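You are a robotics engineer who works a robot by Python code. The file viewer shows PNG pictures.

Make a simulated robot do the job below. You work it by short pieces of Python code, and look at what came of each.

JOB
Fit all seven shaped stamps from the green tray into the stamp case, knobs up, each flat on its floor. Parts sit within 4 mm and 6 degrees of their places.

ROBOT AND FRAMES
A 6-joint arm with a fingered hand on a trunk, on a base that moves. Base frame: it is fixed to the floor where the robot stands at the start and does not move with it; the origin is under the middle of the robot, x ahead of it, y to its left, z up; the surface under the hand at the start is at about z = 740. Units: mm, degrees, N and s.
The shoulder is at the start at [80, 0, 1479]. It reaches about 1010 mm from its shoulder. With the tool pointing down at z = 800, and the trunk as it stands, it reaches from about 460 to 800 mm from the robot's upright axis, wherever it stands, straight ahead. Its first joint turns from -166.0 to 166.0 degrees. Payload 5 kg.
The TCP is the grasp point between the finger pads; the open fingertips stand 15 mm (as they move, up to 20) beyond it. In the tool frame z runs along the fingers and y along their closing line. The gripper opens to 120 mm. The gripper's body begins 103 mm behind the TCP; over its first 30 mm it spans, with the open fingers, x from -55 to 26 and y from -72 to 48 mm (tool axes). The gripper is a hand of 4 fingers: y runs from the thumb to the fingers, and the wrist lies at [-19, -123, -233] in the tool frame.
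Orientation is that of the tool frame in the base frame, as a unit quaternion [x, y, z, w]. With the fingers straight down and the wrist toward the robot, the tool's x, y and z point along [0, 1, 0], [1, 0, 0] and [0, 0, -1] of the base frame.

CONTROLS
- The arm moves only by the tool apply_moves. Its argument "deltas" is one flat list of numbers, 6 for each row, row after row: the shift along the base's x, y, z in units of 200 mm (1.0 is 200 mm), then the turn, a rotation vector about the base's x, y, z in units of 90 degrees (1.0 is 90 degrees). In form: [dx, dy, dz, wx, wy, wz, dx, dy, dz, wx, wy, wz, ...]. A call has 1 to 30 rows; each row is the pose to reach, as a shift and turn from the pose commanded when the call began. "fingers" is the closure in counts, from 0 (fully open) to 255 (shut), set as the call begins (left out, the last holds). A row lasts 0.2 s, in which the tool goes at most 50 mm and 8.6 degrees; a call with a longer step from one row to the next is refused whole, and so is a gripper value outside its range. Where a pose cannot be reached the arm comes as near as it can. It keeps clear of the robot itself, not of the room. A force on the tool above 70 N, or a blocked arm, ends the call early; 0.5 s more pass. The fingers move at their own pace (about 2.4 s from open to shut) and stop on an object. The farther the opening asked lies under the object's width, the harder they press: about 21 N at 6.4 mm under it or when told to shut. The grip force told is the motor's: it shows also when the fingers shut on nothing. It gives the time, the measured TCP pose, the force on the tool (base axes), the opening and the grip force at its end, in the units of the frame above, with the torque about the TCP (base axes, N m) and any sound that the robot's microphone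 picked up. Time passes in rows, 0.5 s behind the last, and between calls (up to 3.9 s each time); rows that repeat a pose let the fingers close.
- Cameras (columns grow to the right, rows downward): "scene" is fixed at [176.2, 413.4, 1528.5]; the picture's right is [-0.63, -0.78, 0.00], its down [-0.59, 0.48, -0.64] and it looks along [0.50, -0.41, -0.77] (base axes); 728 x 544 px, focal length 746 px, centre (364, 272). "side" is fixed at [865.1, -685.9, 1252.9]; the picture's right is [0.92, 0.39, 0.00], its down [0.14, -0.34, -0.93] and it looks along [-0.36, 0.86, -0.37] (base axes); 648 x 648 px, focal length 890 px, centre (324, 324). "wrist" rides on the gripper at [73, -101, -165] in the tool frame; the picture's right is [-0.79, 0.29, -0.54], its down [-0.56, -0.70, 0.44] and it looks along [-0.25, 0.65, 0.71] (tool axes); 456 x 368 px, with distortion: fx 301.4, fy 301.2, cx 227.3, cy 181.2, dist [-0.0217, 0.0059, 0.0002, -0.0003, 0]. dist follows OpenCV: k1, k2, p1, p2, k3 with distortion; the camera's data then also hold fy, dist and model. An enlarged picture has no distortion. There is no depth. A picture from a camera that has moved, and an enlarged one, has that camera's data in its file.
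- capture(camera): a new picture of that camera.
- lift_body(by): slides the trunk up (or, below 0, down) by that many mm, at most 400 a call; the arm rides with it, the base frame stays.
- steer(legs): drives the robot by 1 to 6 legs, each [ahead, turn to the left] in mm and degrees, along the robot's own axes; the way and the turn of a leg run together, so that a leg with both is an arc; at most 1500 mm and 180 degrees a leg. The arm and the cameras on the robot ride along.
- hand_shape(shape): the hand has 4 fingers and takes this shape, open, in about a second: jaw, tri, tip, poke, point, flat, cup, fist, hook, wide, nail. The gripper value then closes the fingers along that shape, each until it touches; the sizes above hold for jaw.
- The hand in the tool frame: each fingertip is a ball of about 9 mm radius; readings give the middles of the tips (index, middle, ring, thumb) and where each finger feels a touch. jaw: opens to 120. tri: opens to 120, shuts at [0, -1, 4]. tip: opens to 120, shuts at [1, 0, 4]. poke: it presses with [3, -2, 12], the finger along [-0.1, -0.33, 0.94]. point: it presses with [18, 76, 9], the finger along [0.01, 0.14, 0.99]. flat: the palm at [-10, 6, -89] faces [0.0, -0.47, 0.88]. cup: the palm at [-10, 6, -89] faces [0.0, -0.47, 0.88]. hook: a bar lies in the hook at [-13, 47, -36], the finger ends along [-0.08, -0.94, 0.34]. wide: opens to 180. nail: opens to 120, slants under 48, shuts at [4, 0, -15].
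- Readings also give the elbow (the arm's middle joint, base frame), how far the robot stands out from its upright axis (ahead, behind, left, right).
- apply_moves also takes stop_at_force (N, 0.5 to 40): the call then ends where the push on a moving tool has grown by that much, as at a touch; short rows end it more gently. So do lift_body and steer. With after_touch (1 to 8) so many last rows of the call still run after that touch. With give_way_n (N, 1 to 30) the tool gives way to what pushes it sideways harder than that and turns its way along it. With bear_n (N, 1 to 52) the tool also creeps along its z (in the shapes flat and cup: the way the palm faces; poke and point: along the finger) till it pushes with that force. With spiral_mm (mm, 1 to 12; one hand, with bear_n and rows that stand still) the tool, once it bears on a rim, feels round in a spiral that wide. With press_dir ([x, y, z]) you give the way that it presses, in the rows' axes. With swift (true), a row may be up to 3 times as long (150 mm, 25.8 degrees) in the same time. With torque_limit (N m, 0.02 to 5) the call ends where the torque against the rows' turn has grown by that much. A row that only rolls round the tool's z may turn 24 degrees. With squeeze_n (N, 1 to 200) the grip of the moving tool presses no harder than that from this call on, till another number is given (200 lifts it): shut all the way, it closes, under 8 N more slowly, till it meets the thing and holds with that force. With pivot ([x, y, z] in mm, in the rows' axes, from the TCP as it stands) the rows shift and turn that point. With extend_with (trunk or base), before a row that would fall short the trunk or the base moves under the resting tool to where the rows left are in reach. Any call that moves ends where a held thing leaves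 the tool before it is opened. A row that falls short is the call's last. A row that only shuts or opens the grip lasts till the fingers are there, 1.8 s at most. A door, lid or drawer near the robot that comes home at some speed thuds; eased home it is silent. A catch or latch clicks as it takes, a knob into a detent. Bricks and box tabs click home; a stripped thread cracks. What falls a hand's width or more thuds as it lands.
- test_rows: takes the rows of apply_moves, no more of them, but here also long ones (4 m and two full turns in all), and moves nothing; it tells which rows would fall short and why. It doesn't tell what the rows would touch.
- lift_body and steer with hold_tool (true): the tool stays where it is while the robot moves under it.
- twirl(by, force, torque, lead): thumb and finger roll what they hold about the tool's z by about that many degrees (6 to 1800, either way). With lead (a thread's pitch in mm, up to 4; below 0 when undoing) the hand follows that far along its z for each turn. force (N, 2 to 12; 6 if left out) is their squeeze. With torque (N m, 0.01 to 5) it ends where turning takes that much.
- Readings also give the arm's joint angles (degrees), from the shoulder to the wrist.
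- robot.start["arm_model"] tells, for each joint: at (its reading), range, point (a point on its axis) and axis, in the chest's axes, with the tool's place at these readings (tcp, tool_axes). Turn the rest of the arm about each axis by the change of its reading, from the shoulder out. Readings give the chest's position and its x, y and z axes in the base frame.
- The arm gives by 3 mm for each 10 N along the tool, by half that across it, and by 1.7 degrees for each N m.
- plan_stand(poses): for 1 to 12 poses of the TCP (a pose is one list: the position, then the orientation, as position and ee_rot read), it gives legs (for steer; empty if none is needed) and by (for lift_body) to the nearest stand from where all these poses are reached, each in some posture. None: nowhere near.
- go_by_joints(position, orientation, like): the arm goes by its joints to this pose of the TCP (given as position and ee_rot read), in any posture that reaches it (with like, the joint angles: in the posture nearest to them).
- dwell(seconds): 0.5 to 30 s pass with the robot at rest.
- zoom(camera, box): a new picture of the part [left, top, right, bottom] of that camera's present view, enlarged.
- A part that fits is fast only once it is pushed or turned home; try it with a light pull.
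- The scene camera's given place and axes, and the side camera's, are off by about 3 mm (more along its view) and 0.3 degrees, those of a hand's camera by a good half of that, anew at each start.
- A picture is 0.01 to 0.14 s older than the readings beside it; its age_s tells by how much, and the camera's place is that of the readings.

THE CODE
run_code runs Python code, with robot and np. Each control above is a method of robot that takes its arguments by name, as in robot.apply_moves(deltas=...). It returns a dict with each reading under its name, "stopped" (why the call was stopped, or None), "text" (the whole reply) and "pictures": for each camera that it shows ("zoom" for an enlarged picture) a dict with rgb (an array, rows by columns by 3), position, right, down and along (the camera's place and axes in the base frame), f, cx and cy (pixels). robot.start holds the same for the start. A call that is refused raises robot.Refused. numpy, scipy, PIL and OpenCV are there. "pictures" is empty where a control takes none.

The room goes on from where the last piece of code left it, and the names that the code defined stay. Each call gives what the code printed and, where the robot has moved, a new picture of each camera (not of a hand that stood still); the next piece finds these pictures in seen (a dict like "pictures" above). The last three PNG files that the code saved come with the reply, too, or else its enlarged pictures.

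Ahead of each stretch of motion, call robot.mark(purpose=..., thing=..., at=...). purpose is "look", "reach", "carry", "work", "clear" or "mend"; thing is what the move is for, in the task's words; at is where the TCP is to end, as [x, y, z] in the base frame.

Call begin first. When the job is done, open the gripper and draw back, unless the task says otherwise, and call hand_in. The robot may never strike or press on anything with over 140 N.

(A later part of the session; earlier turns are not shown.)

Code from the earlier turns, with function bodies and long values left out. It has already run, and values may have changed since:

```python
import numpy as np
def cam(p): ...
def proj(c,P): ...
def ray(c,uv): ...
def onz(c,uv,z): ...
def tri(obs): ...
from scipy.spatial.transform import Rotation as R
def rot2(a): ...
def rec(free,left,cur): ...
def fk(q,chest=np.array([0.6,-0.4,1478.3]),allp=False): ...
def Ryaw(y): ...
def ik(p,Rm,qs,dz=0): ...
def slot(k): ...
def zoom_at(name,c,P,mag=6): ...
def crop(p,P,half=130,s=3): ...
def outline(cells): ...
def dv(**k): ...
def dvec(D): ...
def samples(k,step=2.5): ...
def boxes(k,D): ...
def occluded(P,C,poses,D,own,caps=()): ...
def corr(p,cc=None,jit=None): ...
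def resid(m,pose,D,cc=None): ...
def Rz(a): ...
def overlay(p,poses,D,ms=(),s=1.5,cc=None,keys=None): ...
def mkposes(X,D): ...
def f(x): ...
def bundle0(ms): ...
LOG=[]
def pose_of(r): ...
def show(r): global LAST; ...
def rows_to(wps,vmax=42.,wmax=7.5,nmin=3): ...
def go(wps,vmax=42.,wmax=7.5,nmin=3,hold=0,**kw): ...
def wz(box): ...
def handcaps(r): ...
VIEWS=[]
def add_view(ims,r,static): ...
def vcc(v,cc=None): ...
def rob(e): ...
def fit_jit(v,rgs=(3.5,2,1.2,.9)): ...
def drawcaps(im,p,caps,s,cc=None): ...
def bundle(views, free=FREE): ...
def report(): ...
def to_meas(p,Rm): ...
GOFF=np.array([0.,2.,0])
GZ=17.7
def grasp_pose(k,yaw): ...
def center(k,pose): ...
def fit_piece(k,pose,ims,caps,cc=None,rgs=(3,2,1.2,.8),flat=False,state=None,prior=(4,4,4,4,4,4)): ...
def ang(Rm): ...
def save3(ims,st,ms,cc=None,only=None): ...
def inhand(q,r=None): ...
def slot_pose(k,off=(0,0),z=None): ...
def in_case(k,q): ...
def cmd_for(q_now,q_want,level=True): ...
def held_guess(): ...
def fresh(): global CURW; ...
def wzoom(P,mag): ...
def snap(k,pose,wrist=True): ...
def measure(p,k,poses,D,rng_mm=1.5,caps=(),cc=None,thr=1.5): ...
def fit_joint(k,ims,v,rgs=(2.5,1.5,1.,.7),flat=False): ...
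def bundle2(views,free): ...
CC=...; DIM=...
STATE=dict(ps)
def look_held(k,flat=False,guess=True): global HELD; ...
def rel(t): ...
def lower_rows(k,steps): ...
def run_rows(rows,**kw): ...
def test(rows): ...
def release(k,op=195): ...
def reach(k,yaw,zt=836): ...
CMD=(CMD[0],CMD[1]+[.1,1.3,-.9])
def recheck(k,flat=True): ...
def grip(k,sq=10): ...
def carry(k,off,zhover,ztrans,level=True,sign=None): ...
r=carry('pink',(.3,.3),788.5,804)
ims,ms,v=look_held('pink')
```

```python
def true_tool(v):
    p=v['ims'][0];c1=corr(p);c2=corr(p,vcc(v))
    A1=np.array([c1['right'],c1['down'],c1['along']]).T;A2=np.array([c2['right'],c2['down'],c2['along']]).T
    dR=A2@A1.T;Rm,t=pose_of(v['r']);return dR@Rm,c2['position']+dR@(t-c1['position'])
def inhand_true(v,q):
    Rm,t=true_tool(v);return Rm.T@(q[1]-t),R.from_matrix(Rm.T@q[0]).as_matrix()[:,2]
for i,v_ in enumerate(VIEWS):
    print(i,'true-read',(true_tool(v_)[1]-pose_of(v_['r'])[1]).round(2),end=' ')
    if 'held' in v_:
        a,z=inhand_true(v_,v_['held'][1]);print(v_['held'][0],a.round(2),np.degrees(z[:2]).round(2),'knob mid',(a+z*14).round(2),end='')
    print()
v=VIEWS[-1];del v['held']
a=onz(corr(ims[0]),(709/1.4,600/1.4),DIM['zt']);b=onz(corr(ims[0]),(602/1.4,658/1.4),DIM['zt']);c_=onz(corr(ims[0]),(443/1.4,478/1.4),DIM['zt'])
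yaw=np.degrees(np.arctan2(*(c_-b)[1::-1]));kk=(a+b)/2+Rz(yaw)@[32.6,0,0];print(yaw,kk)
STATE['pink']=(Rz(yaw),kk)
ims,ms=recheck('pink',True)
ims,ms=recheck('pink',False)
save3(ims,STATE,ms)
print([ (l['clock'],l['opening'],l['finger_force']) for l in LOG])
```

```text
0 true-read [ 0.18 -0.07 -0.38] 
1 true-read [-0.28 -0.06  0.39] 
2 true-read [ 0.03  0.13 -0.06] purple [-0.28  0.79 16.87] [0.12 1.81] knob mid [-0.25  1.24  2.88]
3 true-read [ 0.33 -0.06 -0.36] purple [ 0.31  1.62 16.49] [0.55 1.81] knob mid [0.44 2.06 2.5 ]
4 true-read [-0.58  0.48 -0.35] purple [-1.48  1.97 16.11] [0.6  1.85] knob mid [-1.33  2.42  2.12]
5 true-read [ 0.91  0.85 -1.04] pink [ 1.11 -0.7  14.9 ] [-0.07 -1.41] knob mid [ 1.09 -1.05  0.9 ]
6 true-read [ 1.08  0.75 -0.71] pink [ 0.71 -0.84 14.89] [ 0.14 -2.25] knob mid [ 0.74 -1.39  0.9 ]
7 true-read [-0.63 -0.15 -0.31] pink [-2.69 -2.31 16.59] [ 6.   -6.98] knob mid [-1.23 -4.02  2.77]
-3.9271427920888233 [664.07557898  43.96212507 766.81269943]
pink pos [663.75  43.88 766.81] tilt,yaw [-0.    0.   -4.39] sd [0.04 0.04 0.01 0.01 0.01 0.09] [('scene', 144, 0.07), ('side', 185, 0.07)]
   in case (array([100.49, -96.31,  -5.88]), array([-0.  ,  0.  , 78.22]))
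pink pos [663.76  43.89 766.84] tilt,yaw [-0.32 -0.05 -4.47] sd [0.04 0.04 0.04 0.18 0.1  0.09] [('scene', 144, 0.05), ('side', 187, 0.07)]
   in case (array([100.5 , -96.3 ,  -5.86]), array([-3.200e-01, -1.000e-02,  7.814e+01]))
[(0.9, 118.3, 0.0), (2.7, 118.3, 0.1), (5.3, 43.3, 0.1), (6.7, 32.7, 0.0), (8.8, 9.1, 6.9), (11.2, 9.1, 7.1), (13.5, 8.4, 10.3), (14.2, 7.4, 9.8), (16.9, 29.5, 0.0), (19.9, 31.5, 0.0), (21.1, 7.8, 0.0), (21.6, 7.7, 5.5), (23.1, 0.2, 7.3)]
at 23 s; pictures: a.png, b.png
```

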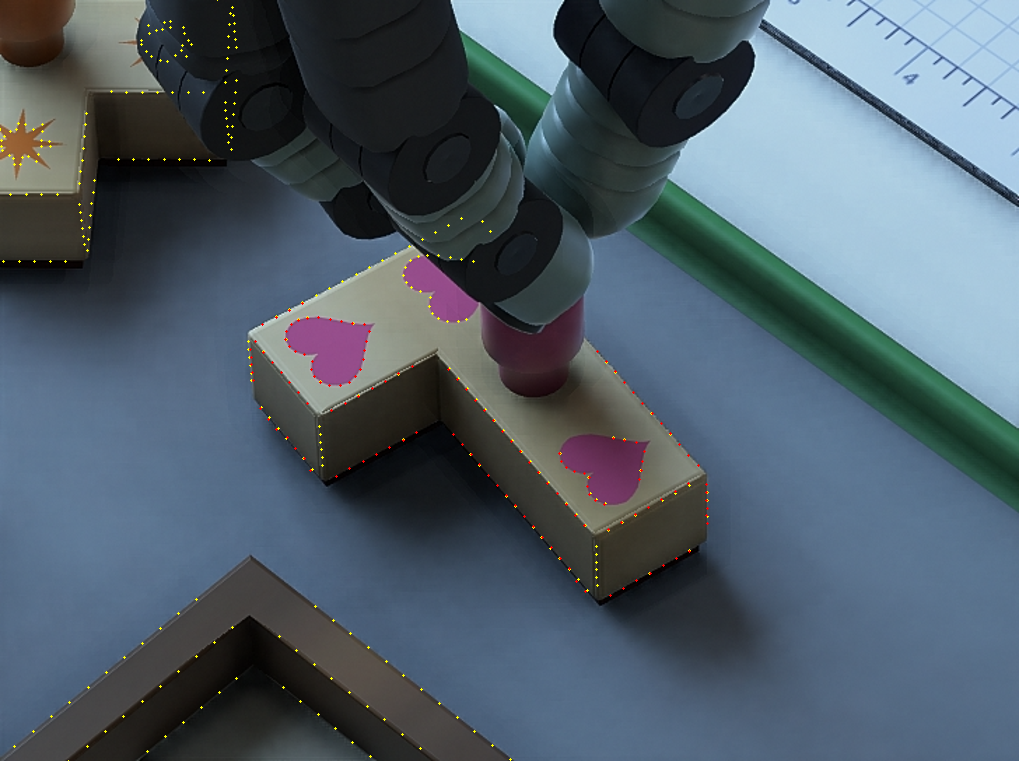

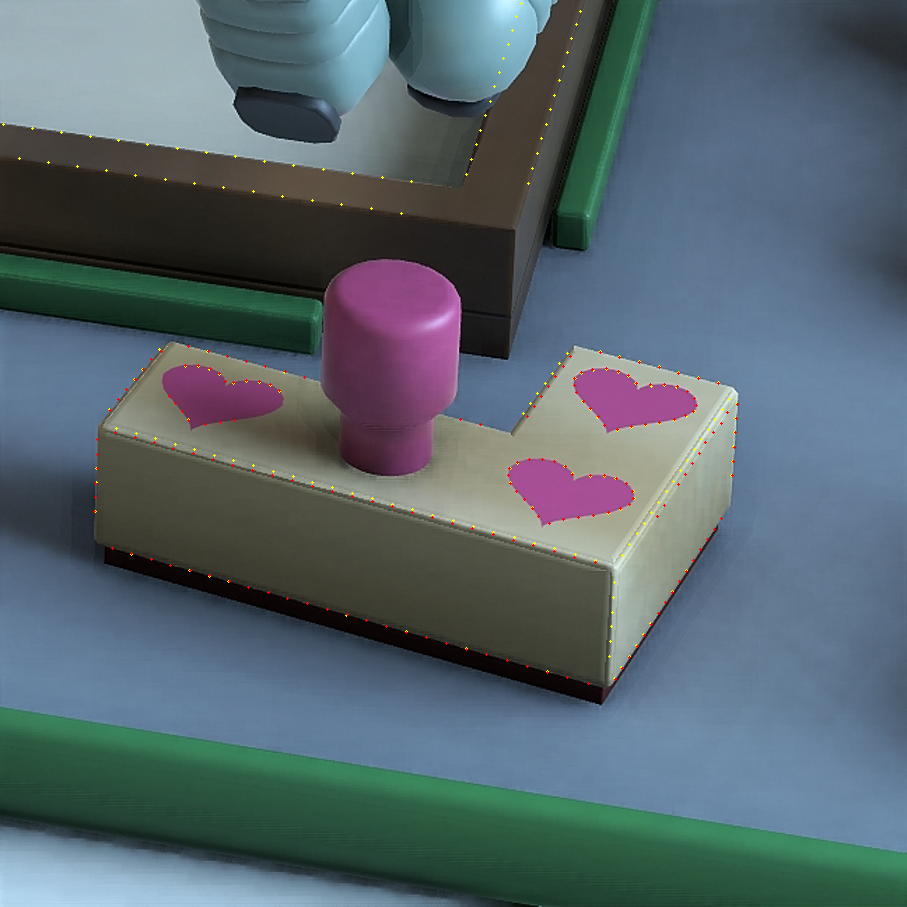

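```python
def camA(c): return np.array([c['right'],c['down'],c['along']]).T
Ms=[];
for v_ in VIEWS:
    p=v_['ims'][0];Rm,t=pose_of(v_['r']);Ms.append((Rm.T@camA(p),Rm.T@(p['position']-t)));print(Ms[-1][1].round(2),R.from_matrix(Ms[-1][0]@Ms[0][0].T).as_rotvec(degrees=True).round(2),v_['jit'].round(2))
MR=R.from_matrix([m[0] for m in Ms]).mean().as_matrix();MT=np.mean([m[1] for m in Ms],0);print(MT)
def true_tool(v):
    c=corr(v['ims'][0],vcc(v));A=camA(c);x=CC['wrist']
    A0=A@R.from_rotvec(np.radians(x[3:])).as_matrix().T;p0=c['position']-A0@x[:3]
    Rm=A0@MR.T;return Rm,p0-Rm@MT
for i,v_ in enumerate(VIEWS):
    print(i,'true-read',(true_tool(v_)[1]-pose_of(v_['r'])[1]).round(2),end=' ')
    if 'held' in v_:
        a,z=inhand_true(v_,v_['held'][1]);print(v_['held'][0],a.round(2),np.degrees(z[:2]).round(2),'knob mid',(a+z*14).round(2),end='')
    print()
```

```text
[  72.82 -101.57 -165.09] [-0.  0. -0.] [-0.06  0.05  0.41 -0.05 -0.   -0.03]
[  72.35 -100.57 -164.57] [0.15 0.03 0.02] [-0.01 -0.08 -0.48  0.    0.01 -0.02]
[  72.47 -102.21 -166.26] [0.24 0.09 0.12] [ 0.01 -0.02  0.08  0.02 -0.02 -0.01]
[  73.18 -101.77 -166.  ] [ 0.19 -0.11 -0.09] [0.01 0.22 0.44 0.   0.04 0.08]
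[  71.24 -101.6  -166.51] [ 0.16 -0.08 -0.1 ] [-0.6  -0.21  0.04  0.01 -0.05  0.02]
[  73.01 -102.65 -167.8 ] [0.2  0.   0.03] [0.25 0.38 1.52 0.   0.04 0.01]
[  72.91 -102.55 -167.8 ] [0.22 0.03 0.03] [ 0.58  0.41  1.26  0.    0.03 -0.  ]
[  72.01 -100.96 -166.22] [0.27 0.1  0.09] [-0.75 -0.18 -0.07 -0.05  0.   -0.04]
[  72.4981423  -101.73456295 -166.28133126]
0 true-read [ 0.44  0.65 -1.25] 
1 true-read [ 0.67  0.76 -1.29] 
2 true-read [-0.5  -0.43 -0.29] purple [-0.33  1.58 16.64] [0.2  1.75] knob mid [-0.28  2.01  2.64]
3 true-read [-0.02  0.35 -0.5 ] purple [-0.19  1.55 16.34] [0.43 1.81] knob mid [-0.08  1.99  2.35]
4 true-read [ 0.61 -0.15  0.02] purple [-0.15  1.65 16.47] [0.51 1.87] knob mid [-0.03  2.1   2.48]
5 true-read [ 0.45 -0.16  0.45] pink [ 0.65  0.32 16.38] [-0.08 -1.44] knob mid [ 0.63 -0.03  2.38]
6 true-read [ 0.66 -0.22  0.71] pink [ 0.28  0.14 16.31] [ 0.15 -2.29] knob mid [ 0.31 -0.42  2.33]
7 true-read [-0.18  0.17 -0.65]
at 23 s; pictures: none, as the robot has not moved
```

```python
GOFF=np.array([0.,.8,0]);GZ=18.2
def look_scene():
    fresh()
    v=add_view([wz([20,40,270,240]),wz([60,160,320,368]),wz([100,0,350,200])],LAST,STATE)
    v['caps']=handcaps(LAST)
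    o=fit_jit(v,(2.5,1.5,.9));print([(a,b,float(c)) for a,b,c in o],v['jit'].round(2))
    return v
Rt,pt_=true_tool(VIEWS[-1]);print(pt_,CMD[1])
Rm=Ryaw(77);p=np.r_[STATE['pink'][1][:2],DIM['zt']+GZ]-Rm@GOFF
robot.mark(purpose='mend',thing='pink stamp',at=p.round(1).tolist())
e=rel((p+CMD[1]-pt_,Rm))
rows=np.array([np.r_[e[:2]*s,dz,e[3:]*s] for s,dz in ((.3,-1),(.7,-5),(1,-11),(1,-20),(1,-29),(1,e[2]+3),(1,e[2]))])
r=run_rows(rows,fingers=200)
v=look_scene();print(inhand_true(v,STATE['pink']))
```

```text
[655.42043146  49.56910402 823.05203473] [655.6  49.4 823.7]
t 24.9 pos [663.6  42.3 787.1] rot [ 0.17  0.35 77.03] F [-0.7, 0.7, 0.0] M [-0.02, 0.01, 0.0] open 24.5 grip 0.1 stop None
   tips [[10.8, 22.4, 5.1], [-11.0, 20.9, 5.3], [-32.9, -8.1, -64.9], [0.3, -22.3, 3.8]] {"joints allow a turn about the tool's z of": [200.0, -40.0]}
   read-cmd [-0.16 -0.64  1.44] [-0.07  0.35  0.03]
[('pink', 33, 0.1), ('pink', 70, 0.12), ('purple', 102, 0.17), ('purple', 132, 0.13), ('red', 18, 0.13), ('red', 18, 0.11), ('black', 93, 0.16), ('black', 129, 0.2), ('blue', 103, 0.2), ('blue', 140, 0.16), ('green', 97, 0.23), ('case', 231, 0.13), ('case', 39, 0.16), ('case', 194, 0.15)] [-1.07  0.09  0.24 -0.03 -0.01  0.05]
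(array([-0.09436583,  0.07544019, 19.04594965]), array([ 0.00690076,  0.00127588, -0.99997538]))
at 25 s; pictures: scene, wrist, side, 121_zoom.png, 122_zoom.png, 123_zoom.png
```

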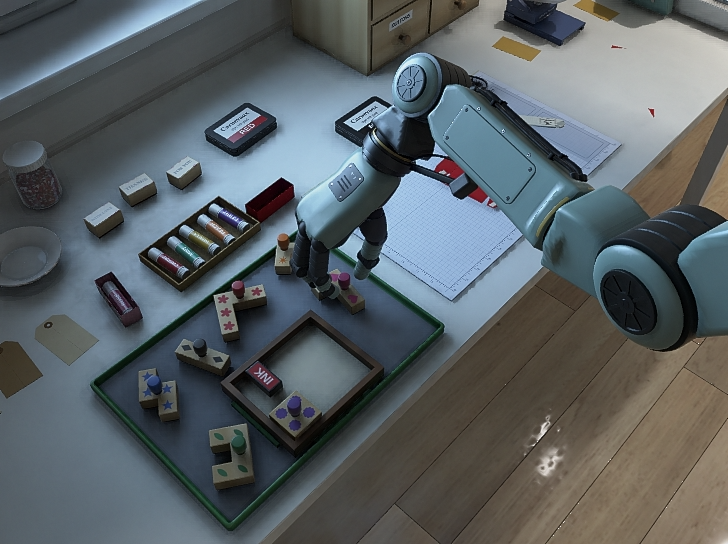

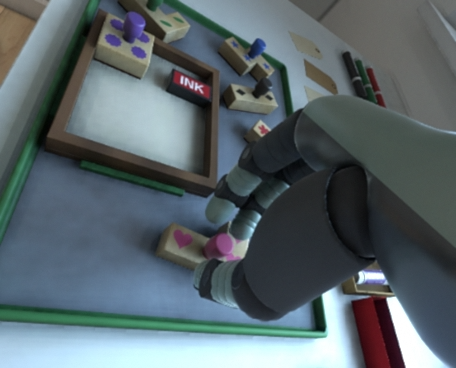

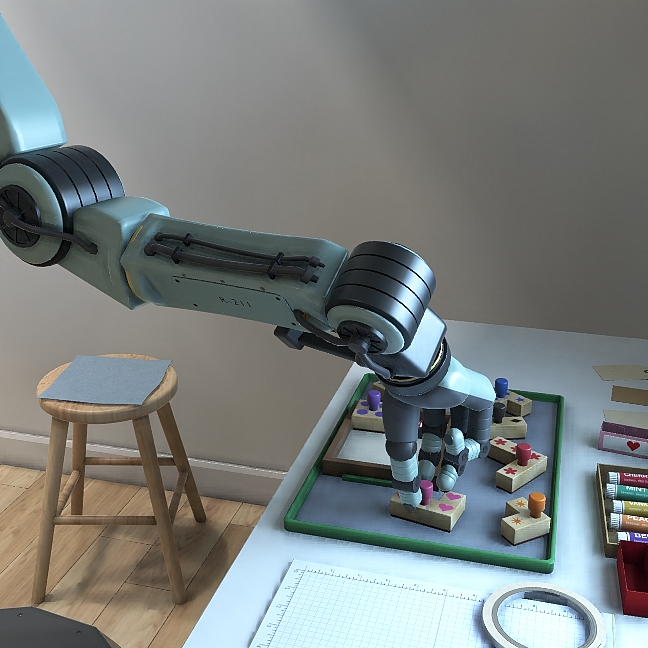

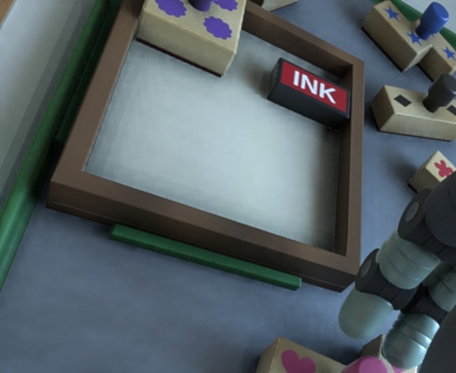

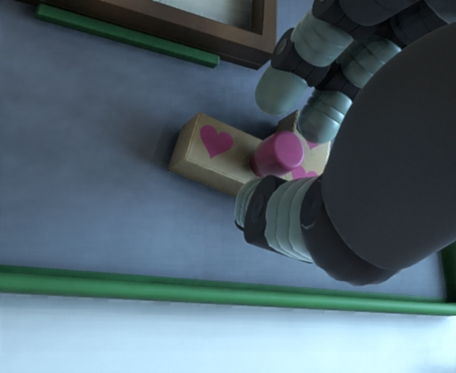

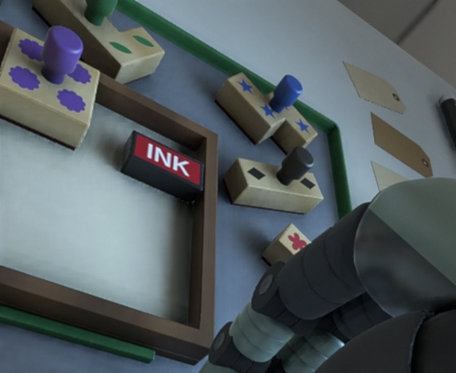

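```python
r=run_rows(np.zeros((3,6)),fingers=255,squeeze_n=8)
ims,ms,v=look_held('pink',guess=False)
def ih():
    a,z=inhand_true(v,v['held'][1]);print('true in hand',a.round(2),np.degrees(z[:2]).round(2),'knob mid',(a+z*14).round(2))
ih()
```

```text
t 26.6 pos [663.5  42.3 787. ] rot [ 0.09  0.26 77.03] F [-0.3, -0.2, 0.7] M [-0.01, -0.02, 0.01] open 4.5 grip 5.8 stop None
   tips [[12.3, 10.2, 5.3], [-11.6, 10.5, 4.2], [-32.9, -7.4, -71.3], [0.6, -15.0, 4.1]] {'mean force': [0.12, 0.0, 0.04], 'touch': [[6.7, 4.7, 4.2], [-6.2, 5.5, 6.0], None, [0.3, -6.8, 4.2]], "joints allow a turn about the tool's z of": [200.0, -40.0]}
   read-cmd [-0.26 -0.64  1.34] [-0.09  0.24  0.03]
pink pos [663.67  44.31 766.84] tilt,yaw [-0.27 -0.21 -7.08] sd [0.12 0.15 0.16 0.56 0.39 0.34] [('scene', 76, 0.09), ('side', 154, 0.16)]
pink pos [663.62  44.41 767.02] tilt,yaw [-0.28  0.23 -7.29] sd [0.05 0.05 0.05 0.21 0.12 0.11] [('scene', 77, 0.07), ('side', 146, 0.07), ('wrist', 59, 0.1)]
  jit [-0.98  0.18  0.31 -0.02 -0.04  0.05] [('purple', 102, 0.16), ('red', 17, 0.13), ('black', 94, 0.17), ('blue', 109, 0.17), ('case', 228, 0.15), ('case', 40, 0.12), ('case', 8, 0.29)]
in hand [ 0.28  2.14 19.97] in case (array([100.44, -95.76,  -5.67]), array([-0.25,  0.26, 75.32]))
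true in hand [ 0.13  0.55 18.65] [0.1  0.11] knob mid [0.16 0.57 4.65]
at 27 s; pictures: scene, wrist, side, a.png, b.png, c.png
```

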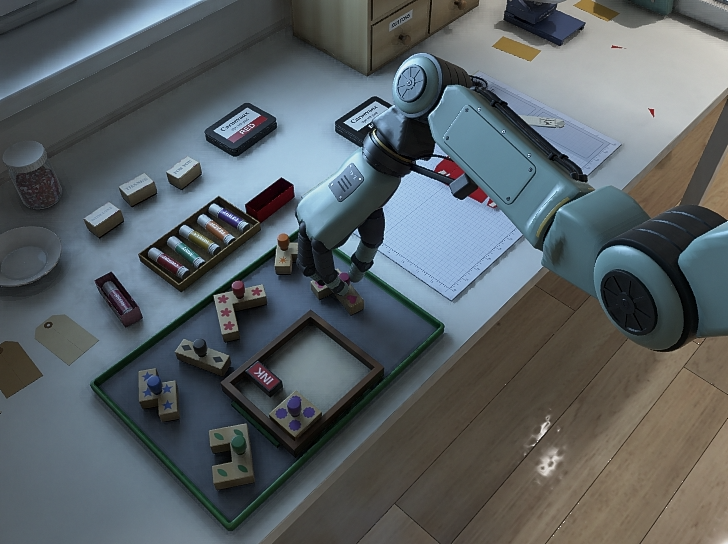

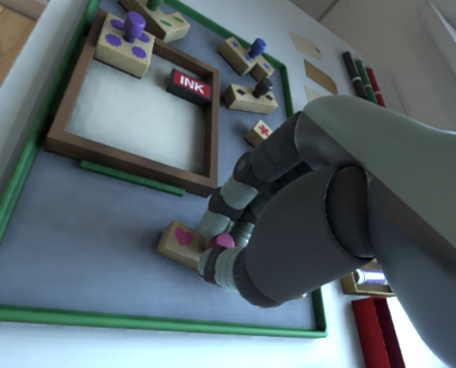

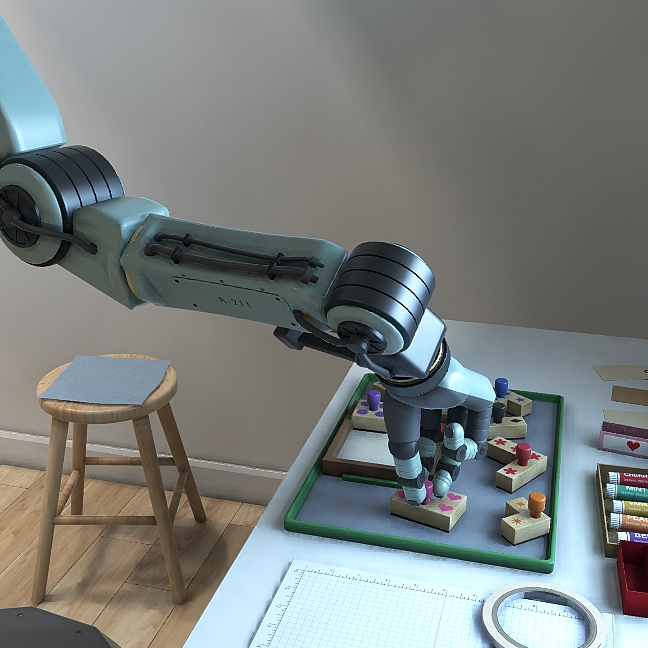

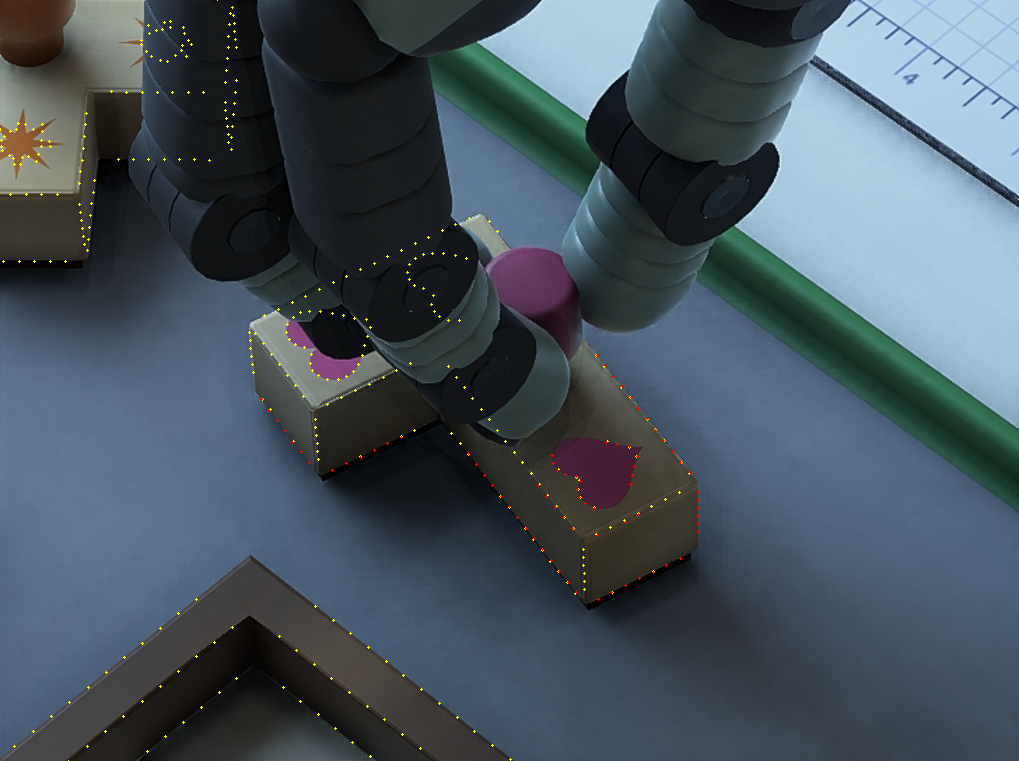

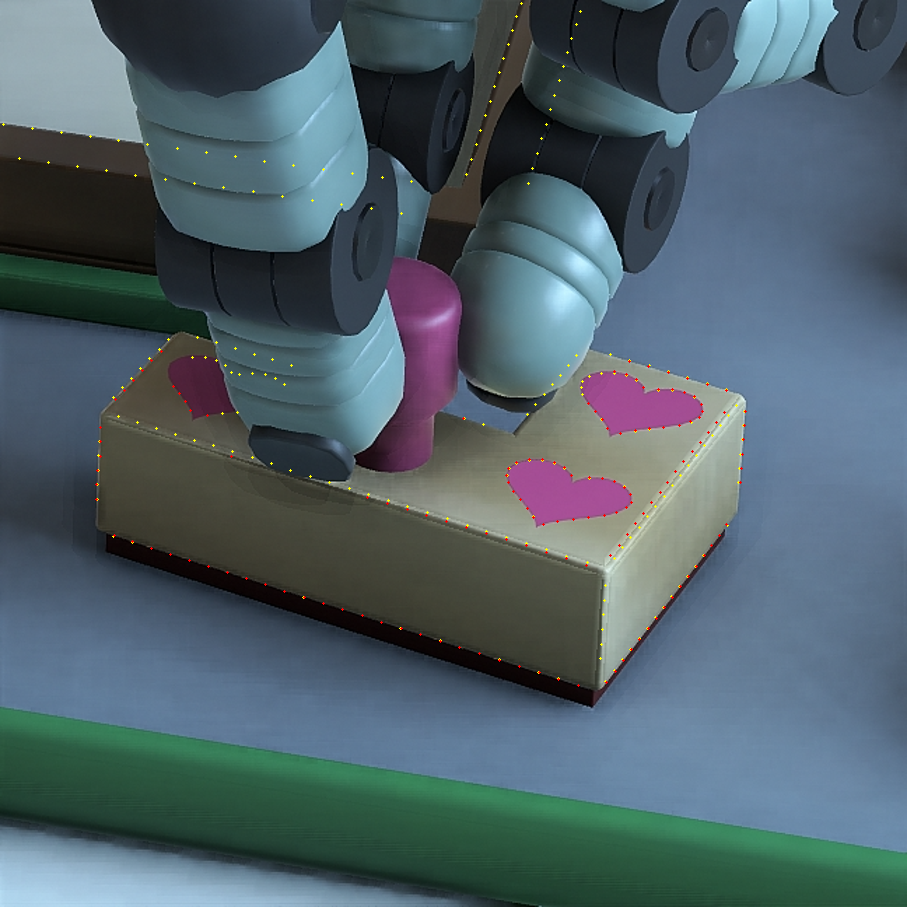

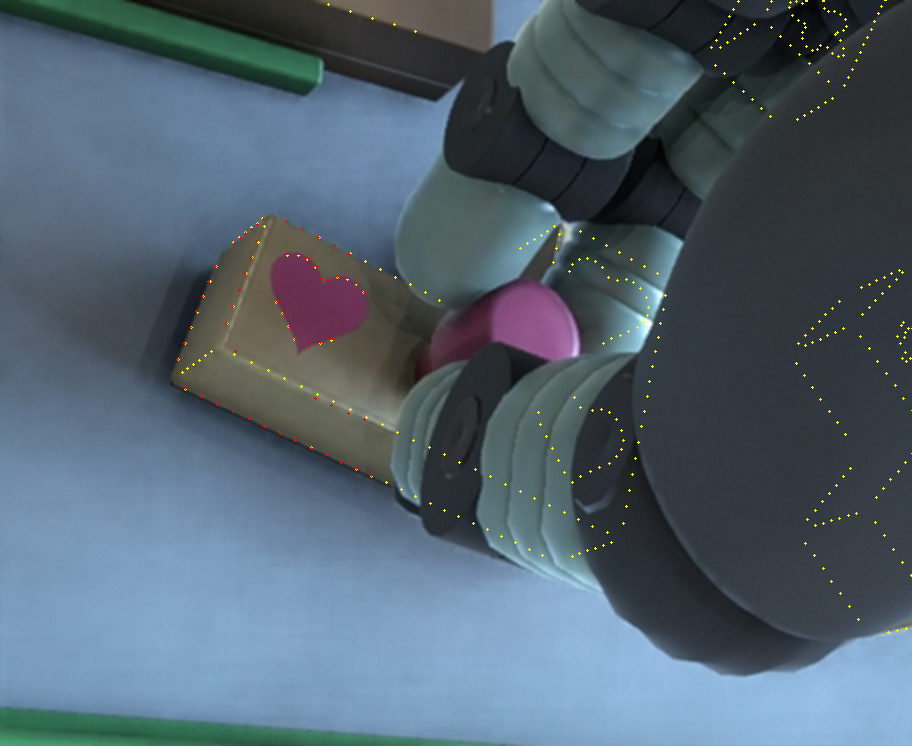

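```python
robot.mark(purpose='carry',thing='pink stamp',at=(slot_pose('pink')[1]+[0,0,18.6]).round(1).tolist())
rows=np.zeros((4,6));rows[:,2]=[1.5,4,7,10]
r=run_rows(rows)
ims,ms,v=look_held('pink');ih()
```

```text
t 27.8 pos [664.1  43.4 794.2] rot [ 0.09  0.26 77.03] F [0.4, 0.5, -0.7] M [0.03, -0.01, -0.02] open 4.4 grip 5.5 stop None
   tips [[12.3, 10.2, 5.3], [-11.6, 10.5, 4.2], [-32.9, -6.3, -76.8], [0.6, -15.0, 4.1]] {'touch': [[5.7, 4.7, 5.3], [-5.7, 6.2, 4.7], None, [-0.4, -7.2, 3.9]], "joints allow a turn about the tool's z of": [200.0, -40.0]}
   read-cmd [ 0.34  0.46 -1.46] [-0.09  0.24  0.03]
pink pos [662.69  43.16 775.42] tilt,yaw [-0.51  2.33 -7.85] sd [0.12 0.15 0.13 0.55 0.33 0.34] [('scene', 67, 0.12), ('side', 155, 0.07)]
pink pos [662.68  43.11 775.45] tilt,yaw [-0.44  2.25 -8.02] sd [0.05 0.06 0.05 0.21 0.13 0.14] [('scene', 65, 0.1), ('side', 153, 0.06), ('wrist', 62, 0.11)]
  jit [-1.09 -0.53  0.01 -0.02 -0.01  0.02] [('purple', 120, 0.15), ('red', 14, 0.1), ('black', 104, 0.19), ('blue', 135, 0.17), ('green', 12, 0.03), ('case', 235, 0.15), ('case', 49, 0.12), ('case', 10, 0.31)]
in hand [ 1.25 -0.56 18.76] in case (array([ 99.33, -96.94,   2.75]), array([-0.14,  2.29, 74.59]))
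true in hand [ 0.7   0.11 18.75] [-1.83  0.75] knob mid [0.25 0.29 4.76]
at 28 s; pictures: scene, wrist, side, a.png, b.png, c.png
```

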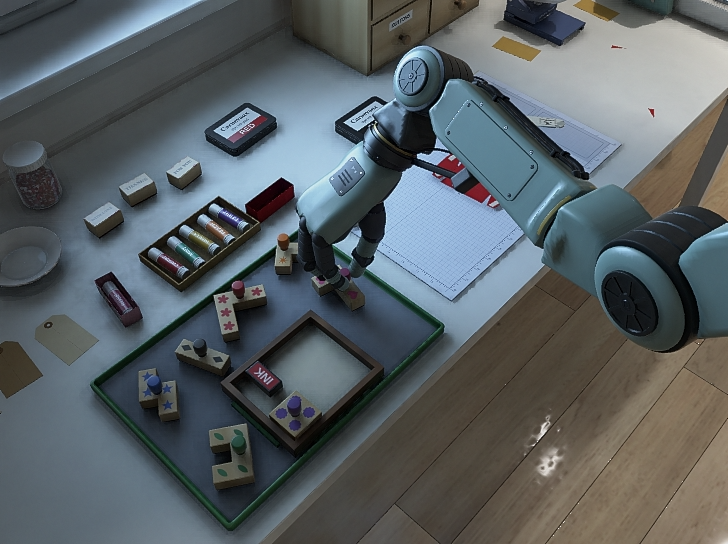

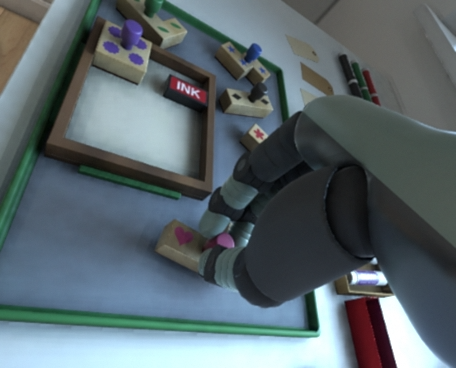

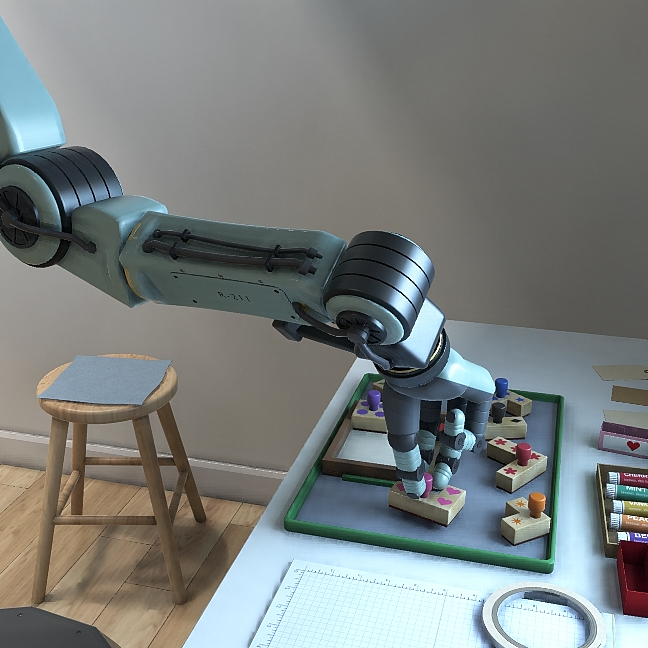

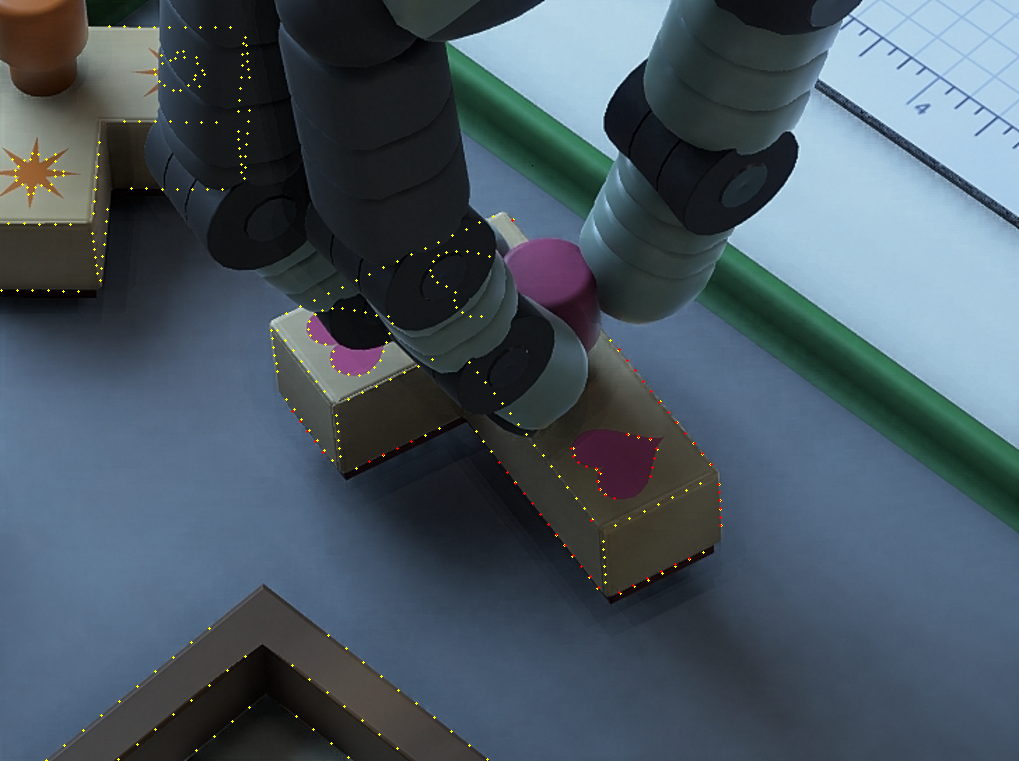

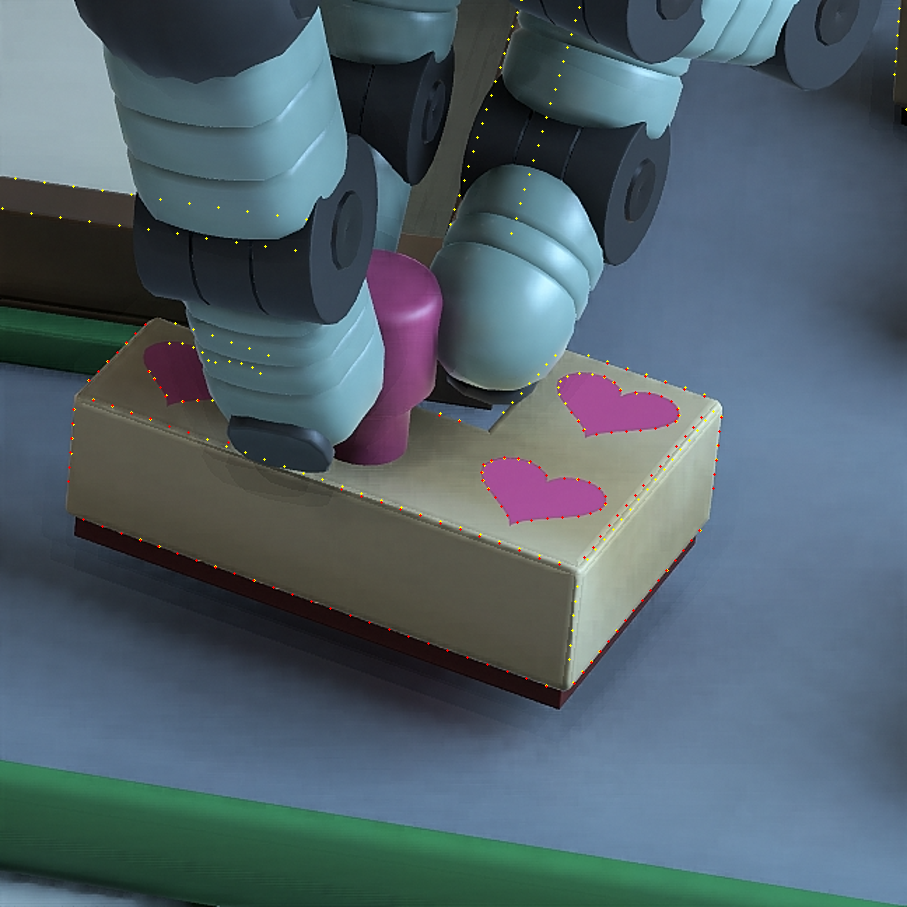

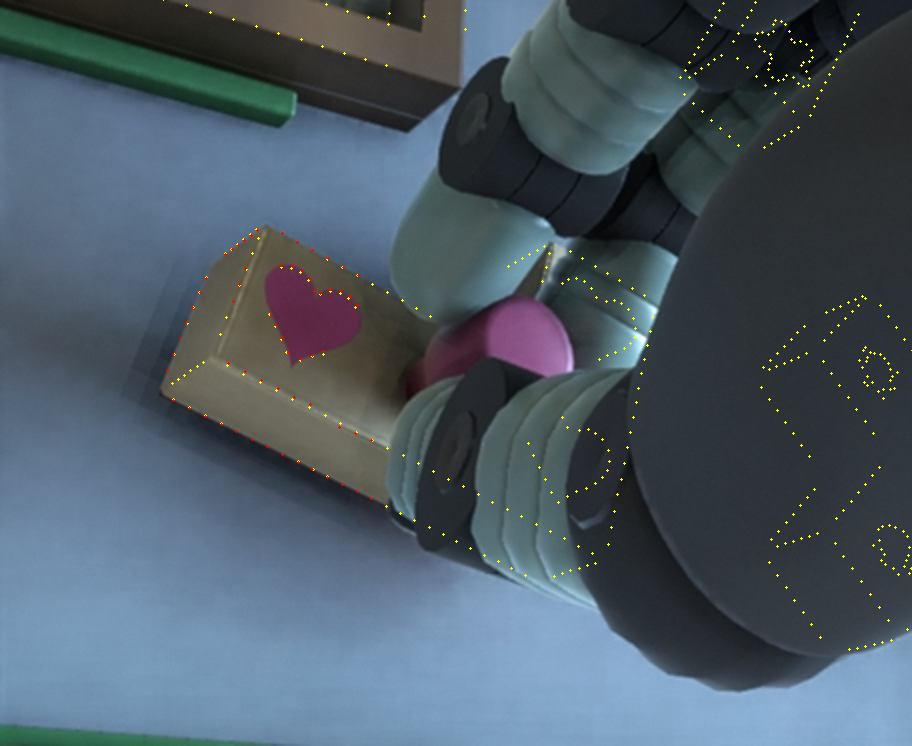

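```python
def cmd_for(q_now,q_want,level=True):
    dR=q_want[0]@q_now[0].T
    if not level: dR=Rz(ang(q_want[0])[2]-ang(q_now[0])[2])
    p=true_tool(VIEWS[-1])[1]
    pn=q_want[1]+dR@(p-q_now[1])
    return CMD[1]+pn-p,dR@CMD[0]
def carry(k,off,zhover,ztrans,level=True,vmax=22,wmax=7.,slow=()):
    want=slot_pose(k,off,zhover)
    t=cmd_for(STATE[k],want,level)
    robot.mark(purpose='carry',thing=k+' stamp',at=(t[0]-[0,0,zhover-DIM['zf']-20]).round(1).tolist())
    dz=ztrans-STATE[k][1][2]
    rv=R.from_matrix(t[1]@CMD[0].T).as_rotvec(degrees=True)
    d=t[0]-CMD[1];h=ztrans-zhover
    up=list(slow);z=up[-1] if up else 0
    nu=int(np.ceil((dz-3-z)/10));up+=list(np.linspace(z,dz-3,nu+1)[1:])
    rows=[np.r_[0,0,u,0,0,0] for u in up]
    n=int(np.ceil(max(np.linalg.norm(d[:2])/vmax,np.linalg.norm(rv)/wmax)))+2
    w=np.minimum(1,np.minimum(np.arange(n)+.8,n-np.arange(n)-.2)/2.2);s=np.cumsum(w)/w.sum()
    for i,u in enumerate(s): rows.append(np.r_[d[:2]*u,dz-(2 if i==n-1 else 0),rv*u])
    h-=2;e=rows[-1]
    rows+= [e-[0,0,q*h,0,0,0] for q in ((.3,.6,.85,1) if h>16 else (.45,.8,1))]
    rows=np.array(rows);print(len(rows));test(rows)
    return run_rows(rows)
r=carry('pink',(.2,.2),788.5,800)
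if r['stopped'] is None:
    ims,ms,v=look_held('pink');ih()
```

```text
19
['every row is in reach', 'fingertips at the last pose, as now bent (base frame): [[561.0, 139.0, 804.0], [563.0, 117.0, 805.0], [545.0, 97.0, 888.0], [536.0, 128.0, 805.0]]']
t 32.0 pos [551.8 126.3 809.7] rot [-1.95 -0.97  2.51] F [-0.4, -0.6, -0.6] M [-0.01, 0.01, 0.0] open 5.0 grip 5.8 stop None
   tips [[10.8, 9.8, 4.9], [-11.9, 10.8, 4.0], [-33.1, -4.9, -77.6], [0.2, -14.1, 3.8]] {'touch': [[5.8, 6.1, 5.2], [-7.3, 6.1, 5.3], None, [-0.1, -6.2, 3.6]], "joints allow a turn about the tool's z of": [90.0, -120.0]}
   read-cmd [-0.05 -0.32  0.99] [0.13 0.01 0.1 ]
pink pos [552.47 125.02 789.64] tilt,yaw [ -2.79   1.06 -83.98] sd [0.14 0.2  0.2  0.58 0.51 0.31] [('scene', 64, 0.27), ('side', 133, 0.05)]
pink pos [552.54 125.06 789.7 ] tilt,yaw [ -2.56   0.99 -84.14] sd [0.05 0.07 0.07 0.19 0.18 0.12] [('scene', 53, 0.19), ('side', 132, 0.05), ('wrist', 58, 0.17)]
  jit [-0.52  0.74  0.21 -0.14  0.    0.03] [('purple', 139, 0.07), ('red', 260, 0.12), ('black', 100, 0.07), ('blue', 77, 0.11), ('green', 79, 0.15), ('case', 140, 0.08), ('purple', 136, 0.1), ('case', 84, 0.18), ('case', 13, 0.06)]
in hand [-0.58  0.36 20.04] in case (array([ 0.65, -1.5 , 17.  ]), array([-2.42,  1.31, -1.53]))
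true in hand [-0.58  0.72 19.04] [0.48 2.07] knob mid [-0.46  1.23  5.05]
at 32 s; pictures: scene, wrist, side, a.png, b.png, c.png
```

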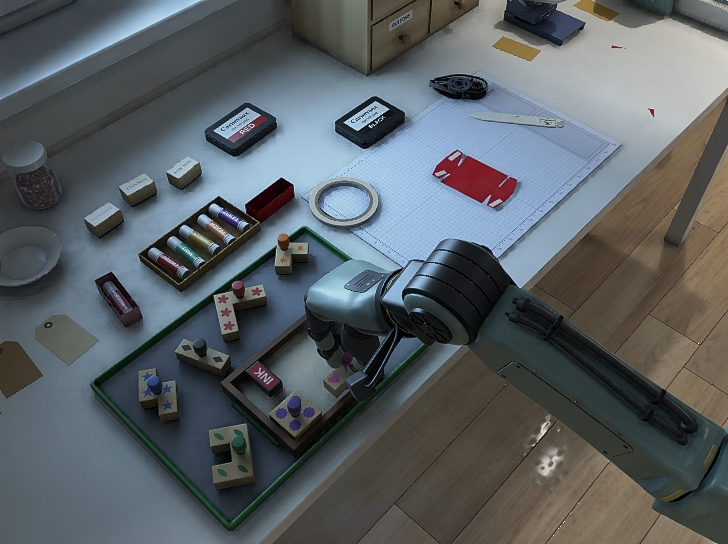

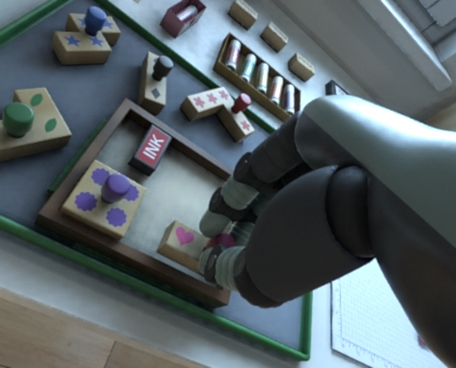

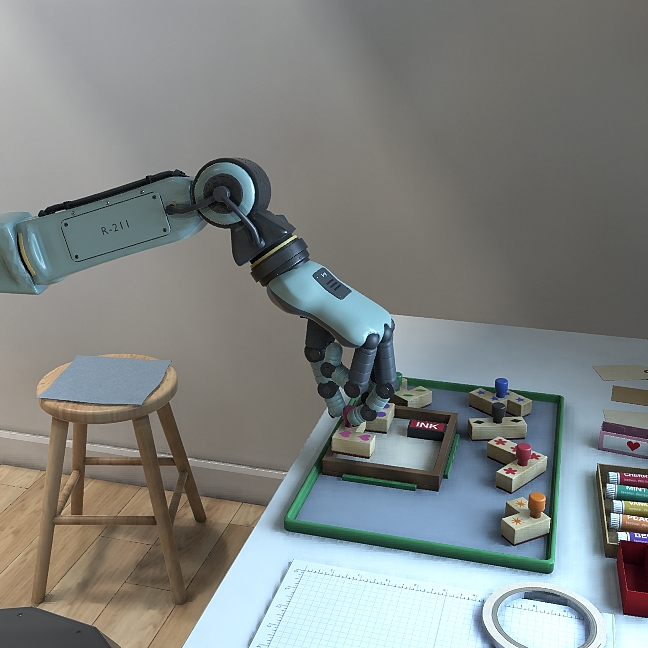

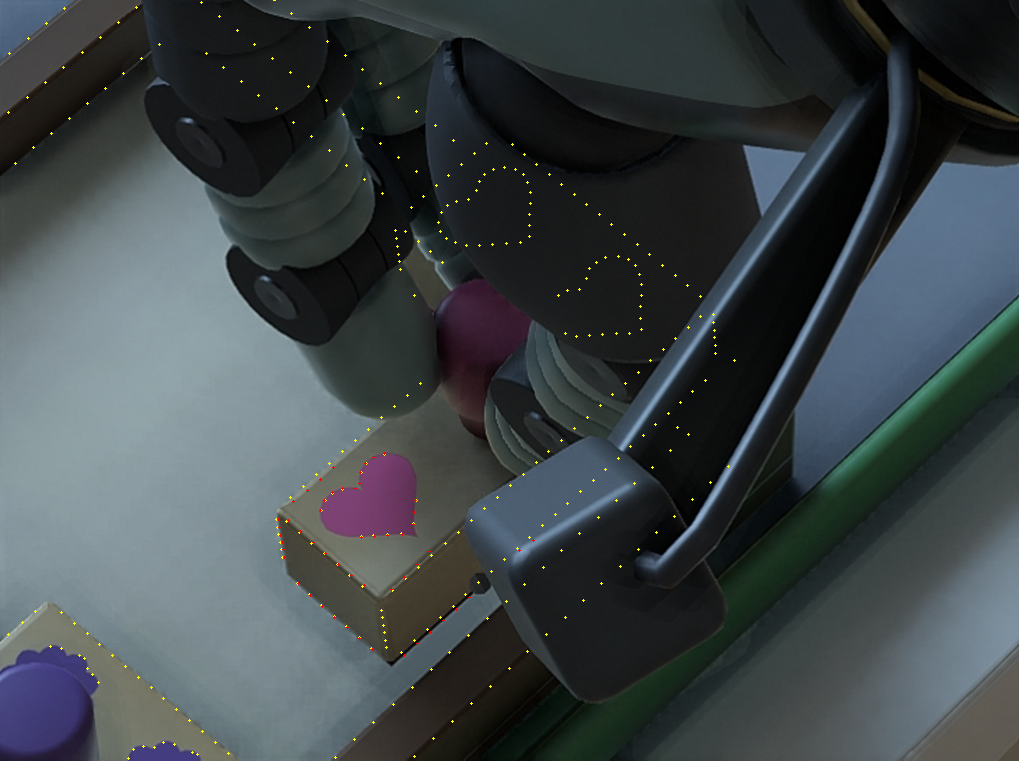

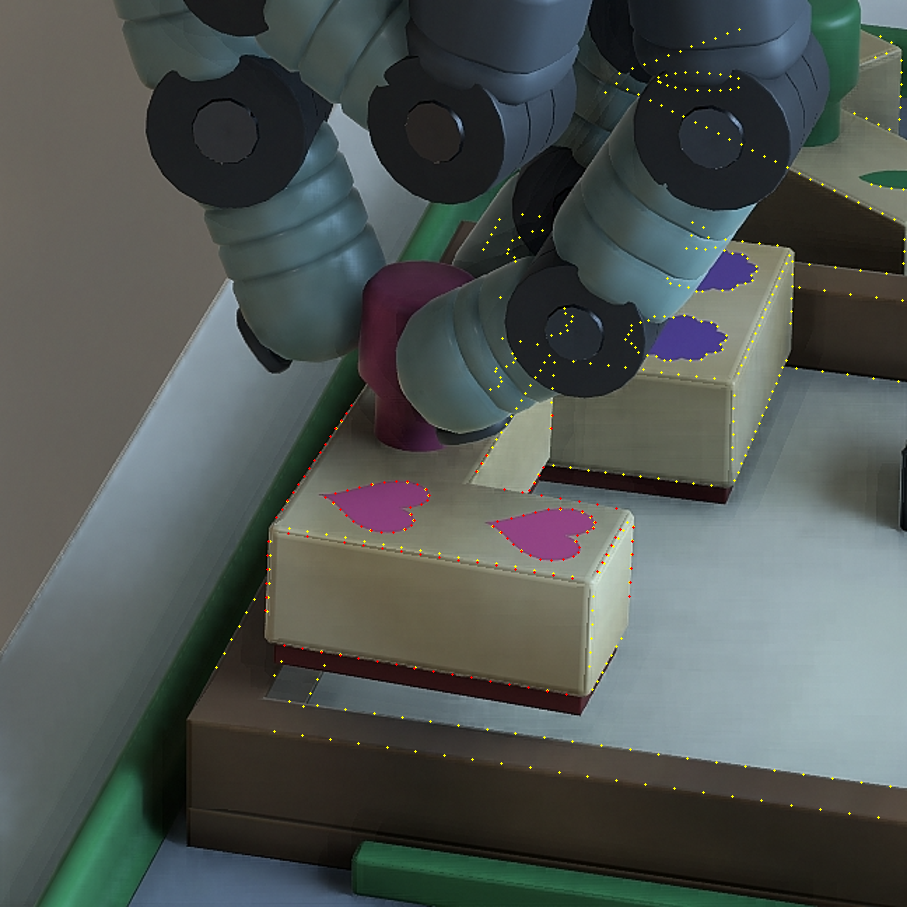

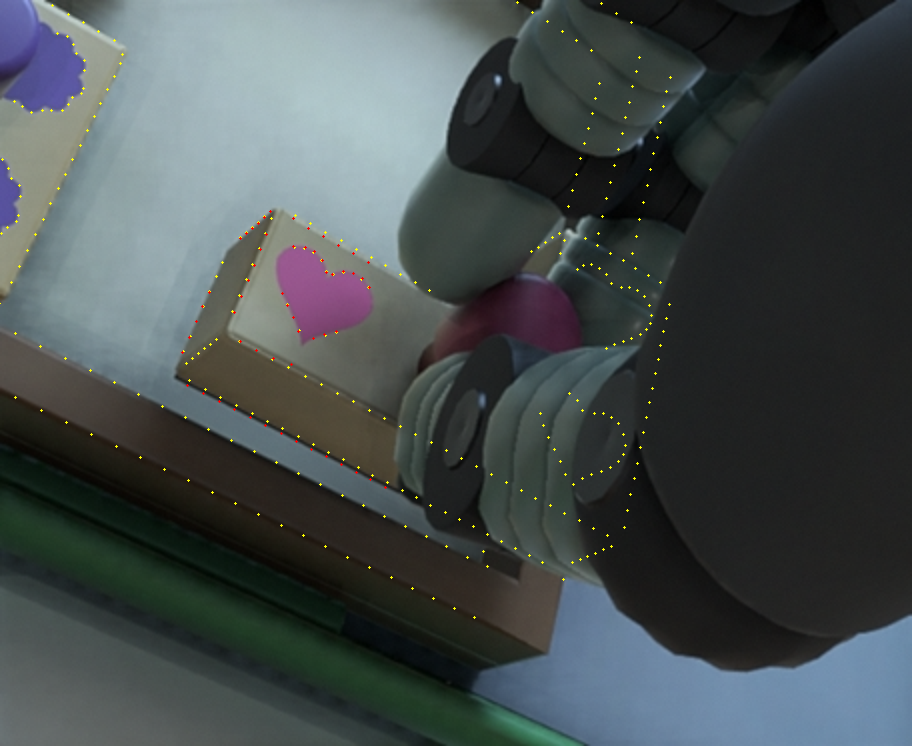

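```python
rows=lower_rows('pink',[((.5,.7),16.5),((.5,.7),14),((.5,.7),11.5),((.4,.5),9),((.1,.2),6),((0,0),3.5)])
print(rows.round(2))
r=run_rows(rows,stop_at_force=3)
ims,ms,v=look_held('pink');ih()
```

```text
[[ -0.77   1.27  -0.49   2.58  -0.96   1.53]
 [ -0.77   1.27  -2.99   2.58  -0.96   1.53]
 [ -0.77   1.27  -5.49   2.58  -0.96   1.53]
 [ -0.85   1.06  -7.99   2.58  -0.96   1.53]
 [ -1.1    0.72 -10.99   2.58  -0.96   1.53]
 [ -1.18   0.51 -13.49   2.58  -0.96   1.53]]
t 33.7 pos [549.  126.2 795.2] rot [ 0.32 -1.95  3.81] F [0.3, -0.3, -0.5] M [-0.02, 0.04, 0.03] open 5.1 grip 5.7 stop None
   tips [[10.8, 9.8, 4.9], [-11.9, 10.8, 4.0], [-32.7, -4.7, -76.7], [0.2, -14.1, 3.8]] {'touch': [[5.5, 5.4, 4.6], [-6.9, 5.1, 4.9], None, [-1.5, -6.3, 3.4]], "joints allow a turn about the tool's z of": [90.0, -130.0]}
   read-cmd [-1.67 -0.93 -0.02] [-0.18  0.07 -0.09]
pink pos [550.8  126.32 776.02] tilt,yaw [ -0.14   0.12 -82.28] sd [0.18 0.23 0.26 0.79 0.63 0.4 ] [('scene', 51, 0.19), ('side', 108, 0.06)]
pink pos [550.87 126.31 776.06] tilt,yaw [ -0.09   0.11 -82.4 ] sd [0.06 0.08 0.09 0.26 0.24 0.16] [('scene', 44, 0.14), ('side', 108, 0.06), ('wrist', 49, 0.16)]
  jit [ 0.12 -0.74 -0.04 -0.06 -0.03 -0.04] [('purple', 136, 0.08), ('red', 261, 0.12), ('black', 86, 0.1), ('blue', 60, 0.11), ('green', 85, 0.15), ('case', 139, 0.11), ('purple', 124, 0.11), ('case', 61, 0.18)]
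in hand [-0.1   1.22 19.2 ] in case (array([-0.84, -0.04,  3.36]), array([-0.08,  0.12,  0.21]))
true in hand [-0.72  0.84 19.19] [0.31 2.  ] knob mid [-0.65  1.33  5.2 ]
at 34 s; pictures: scene, wrist, side, a.png, b.png, c.png
```

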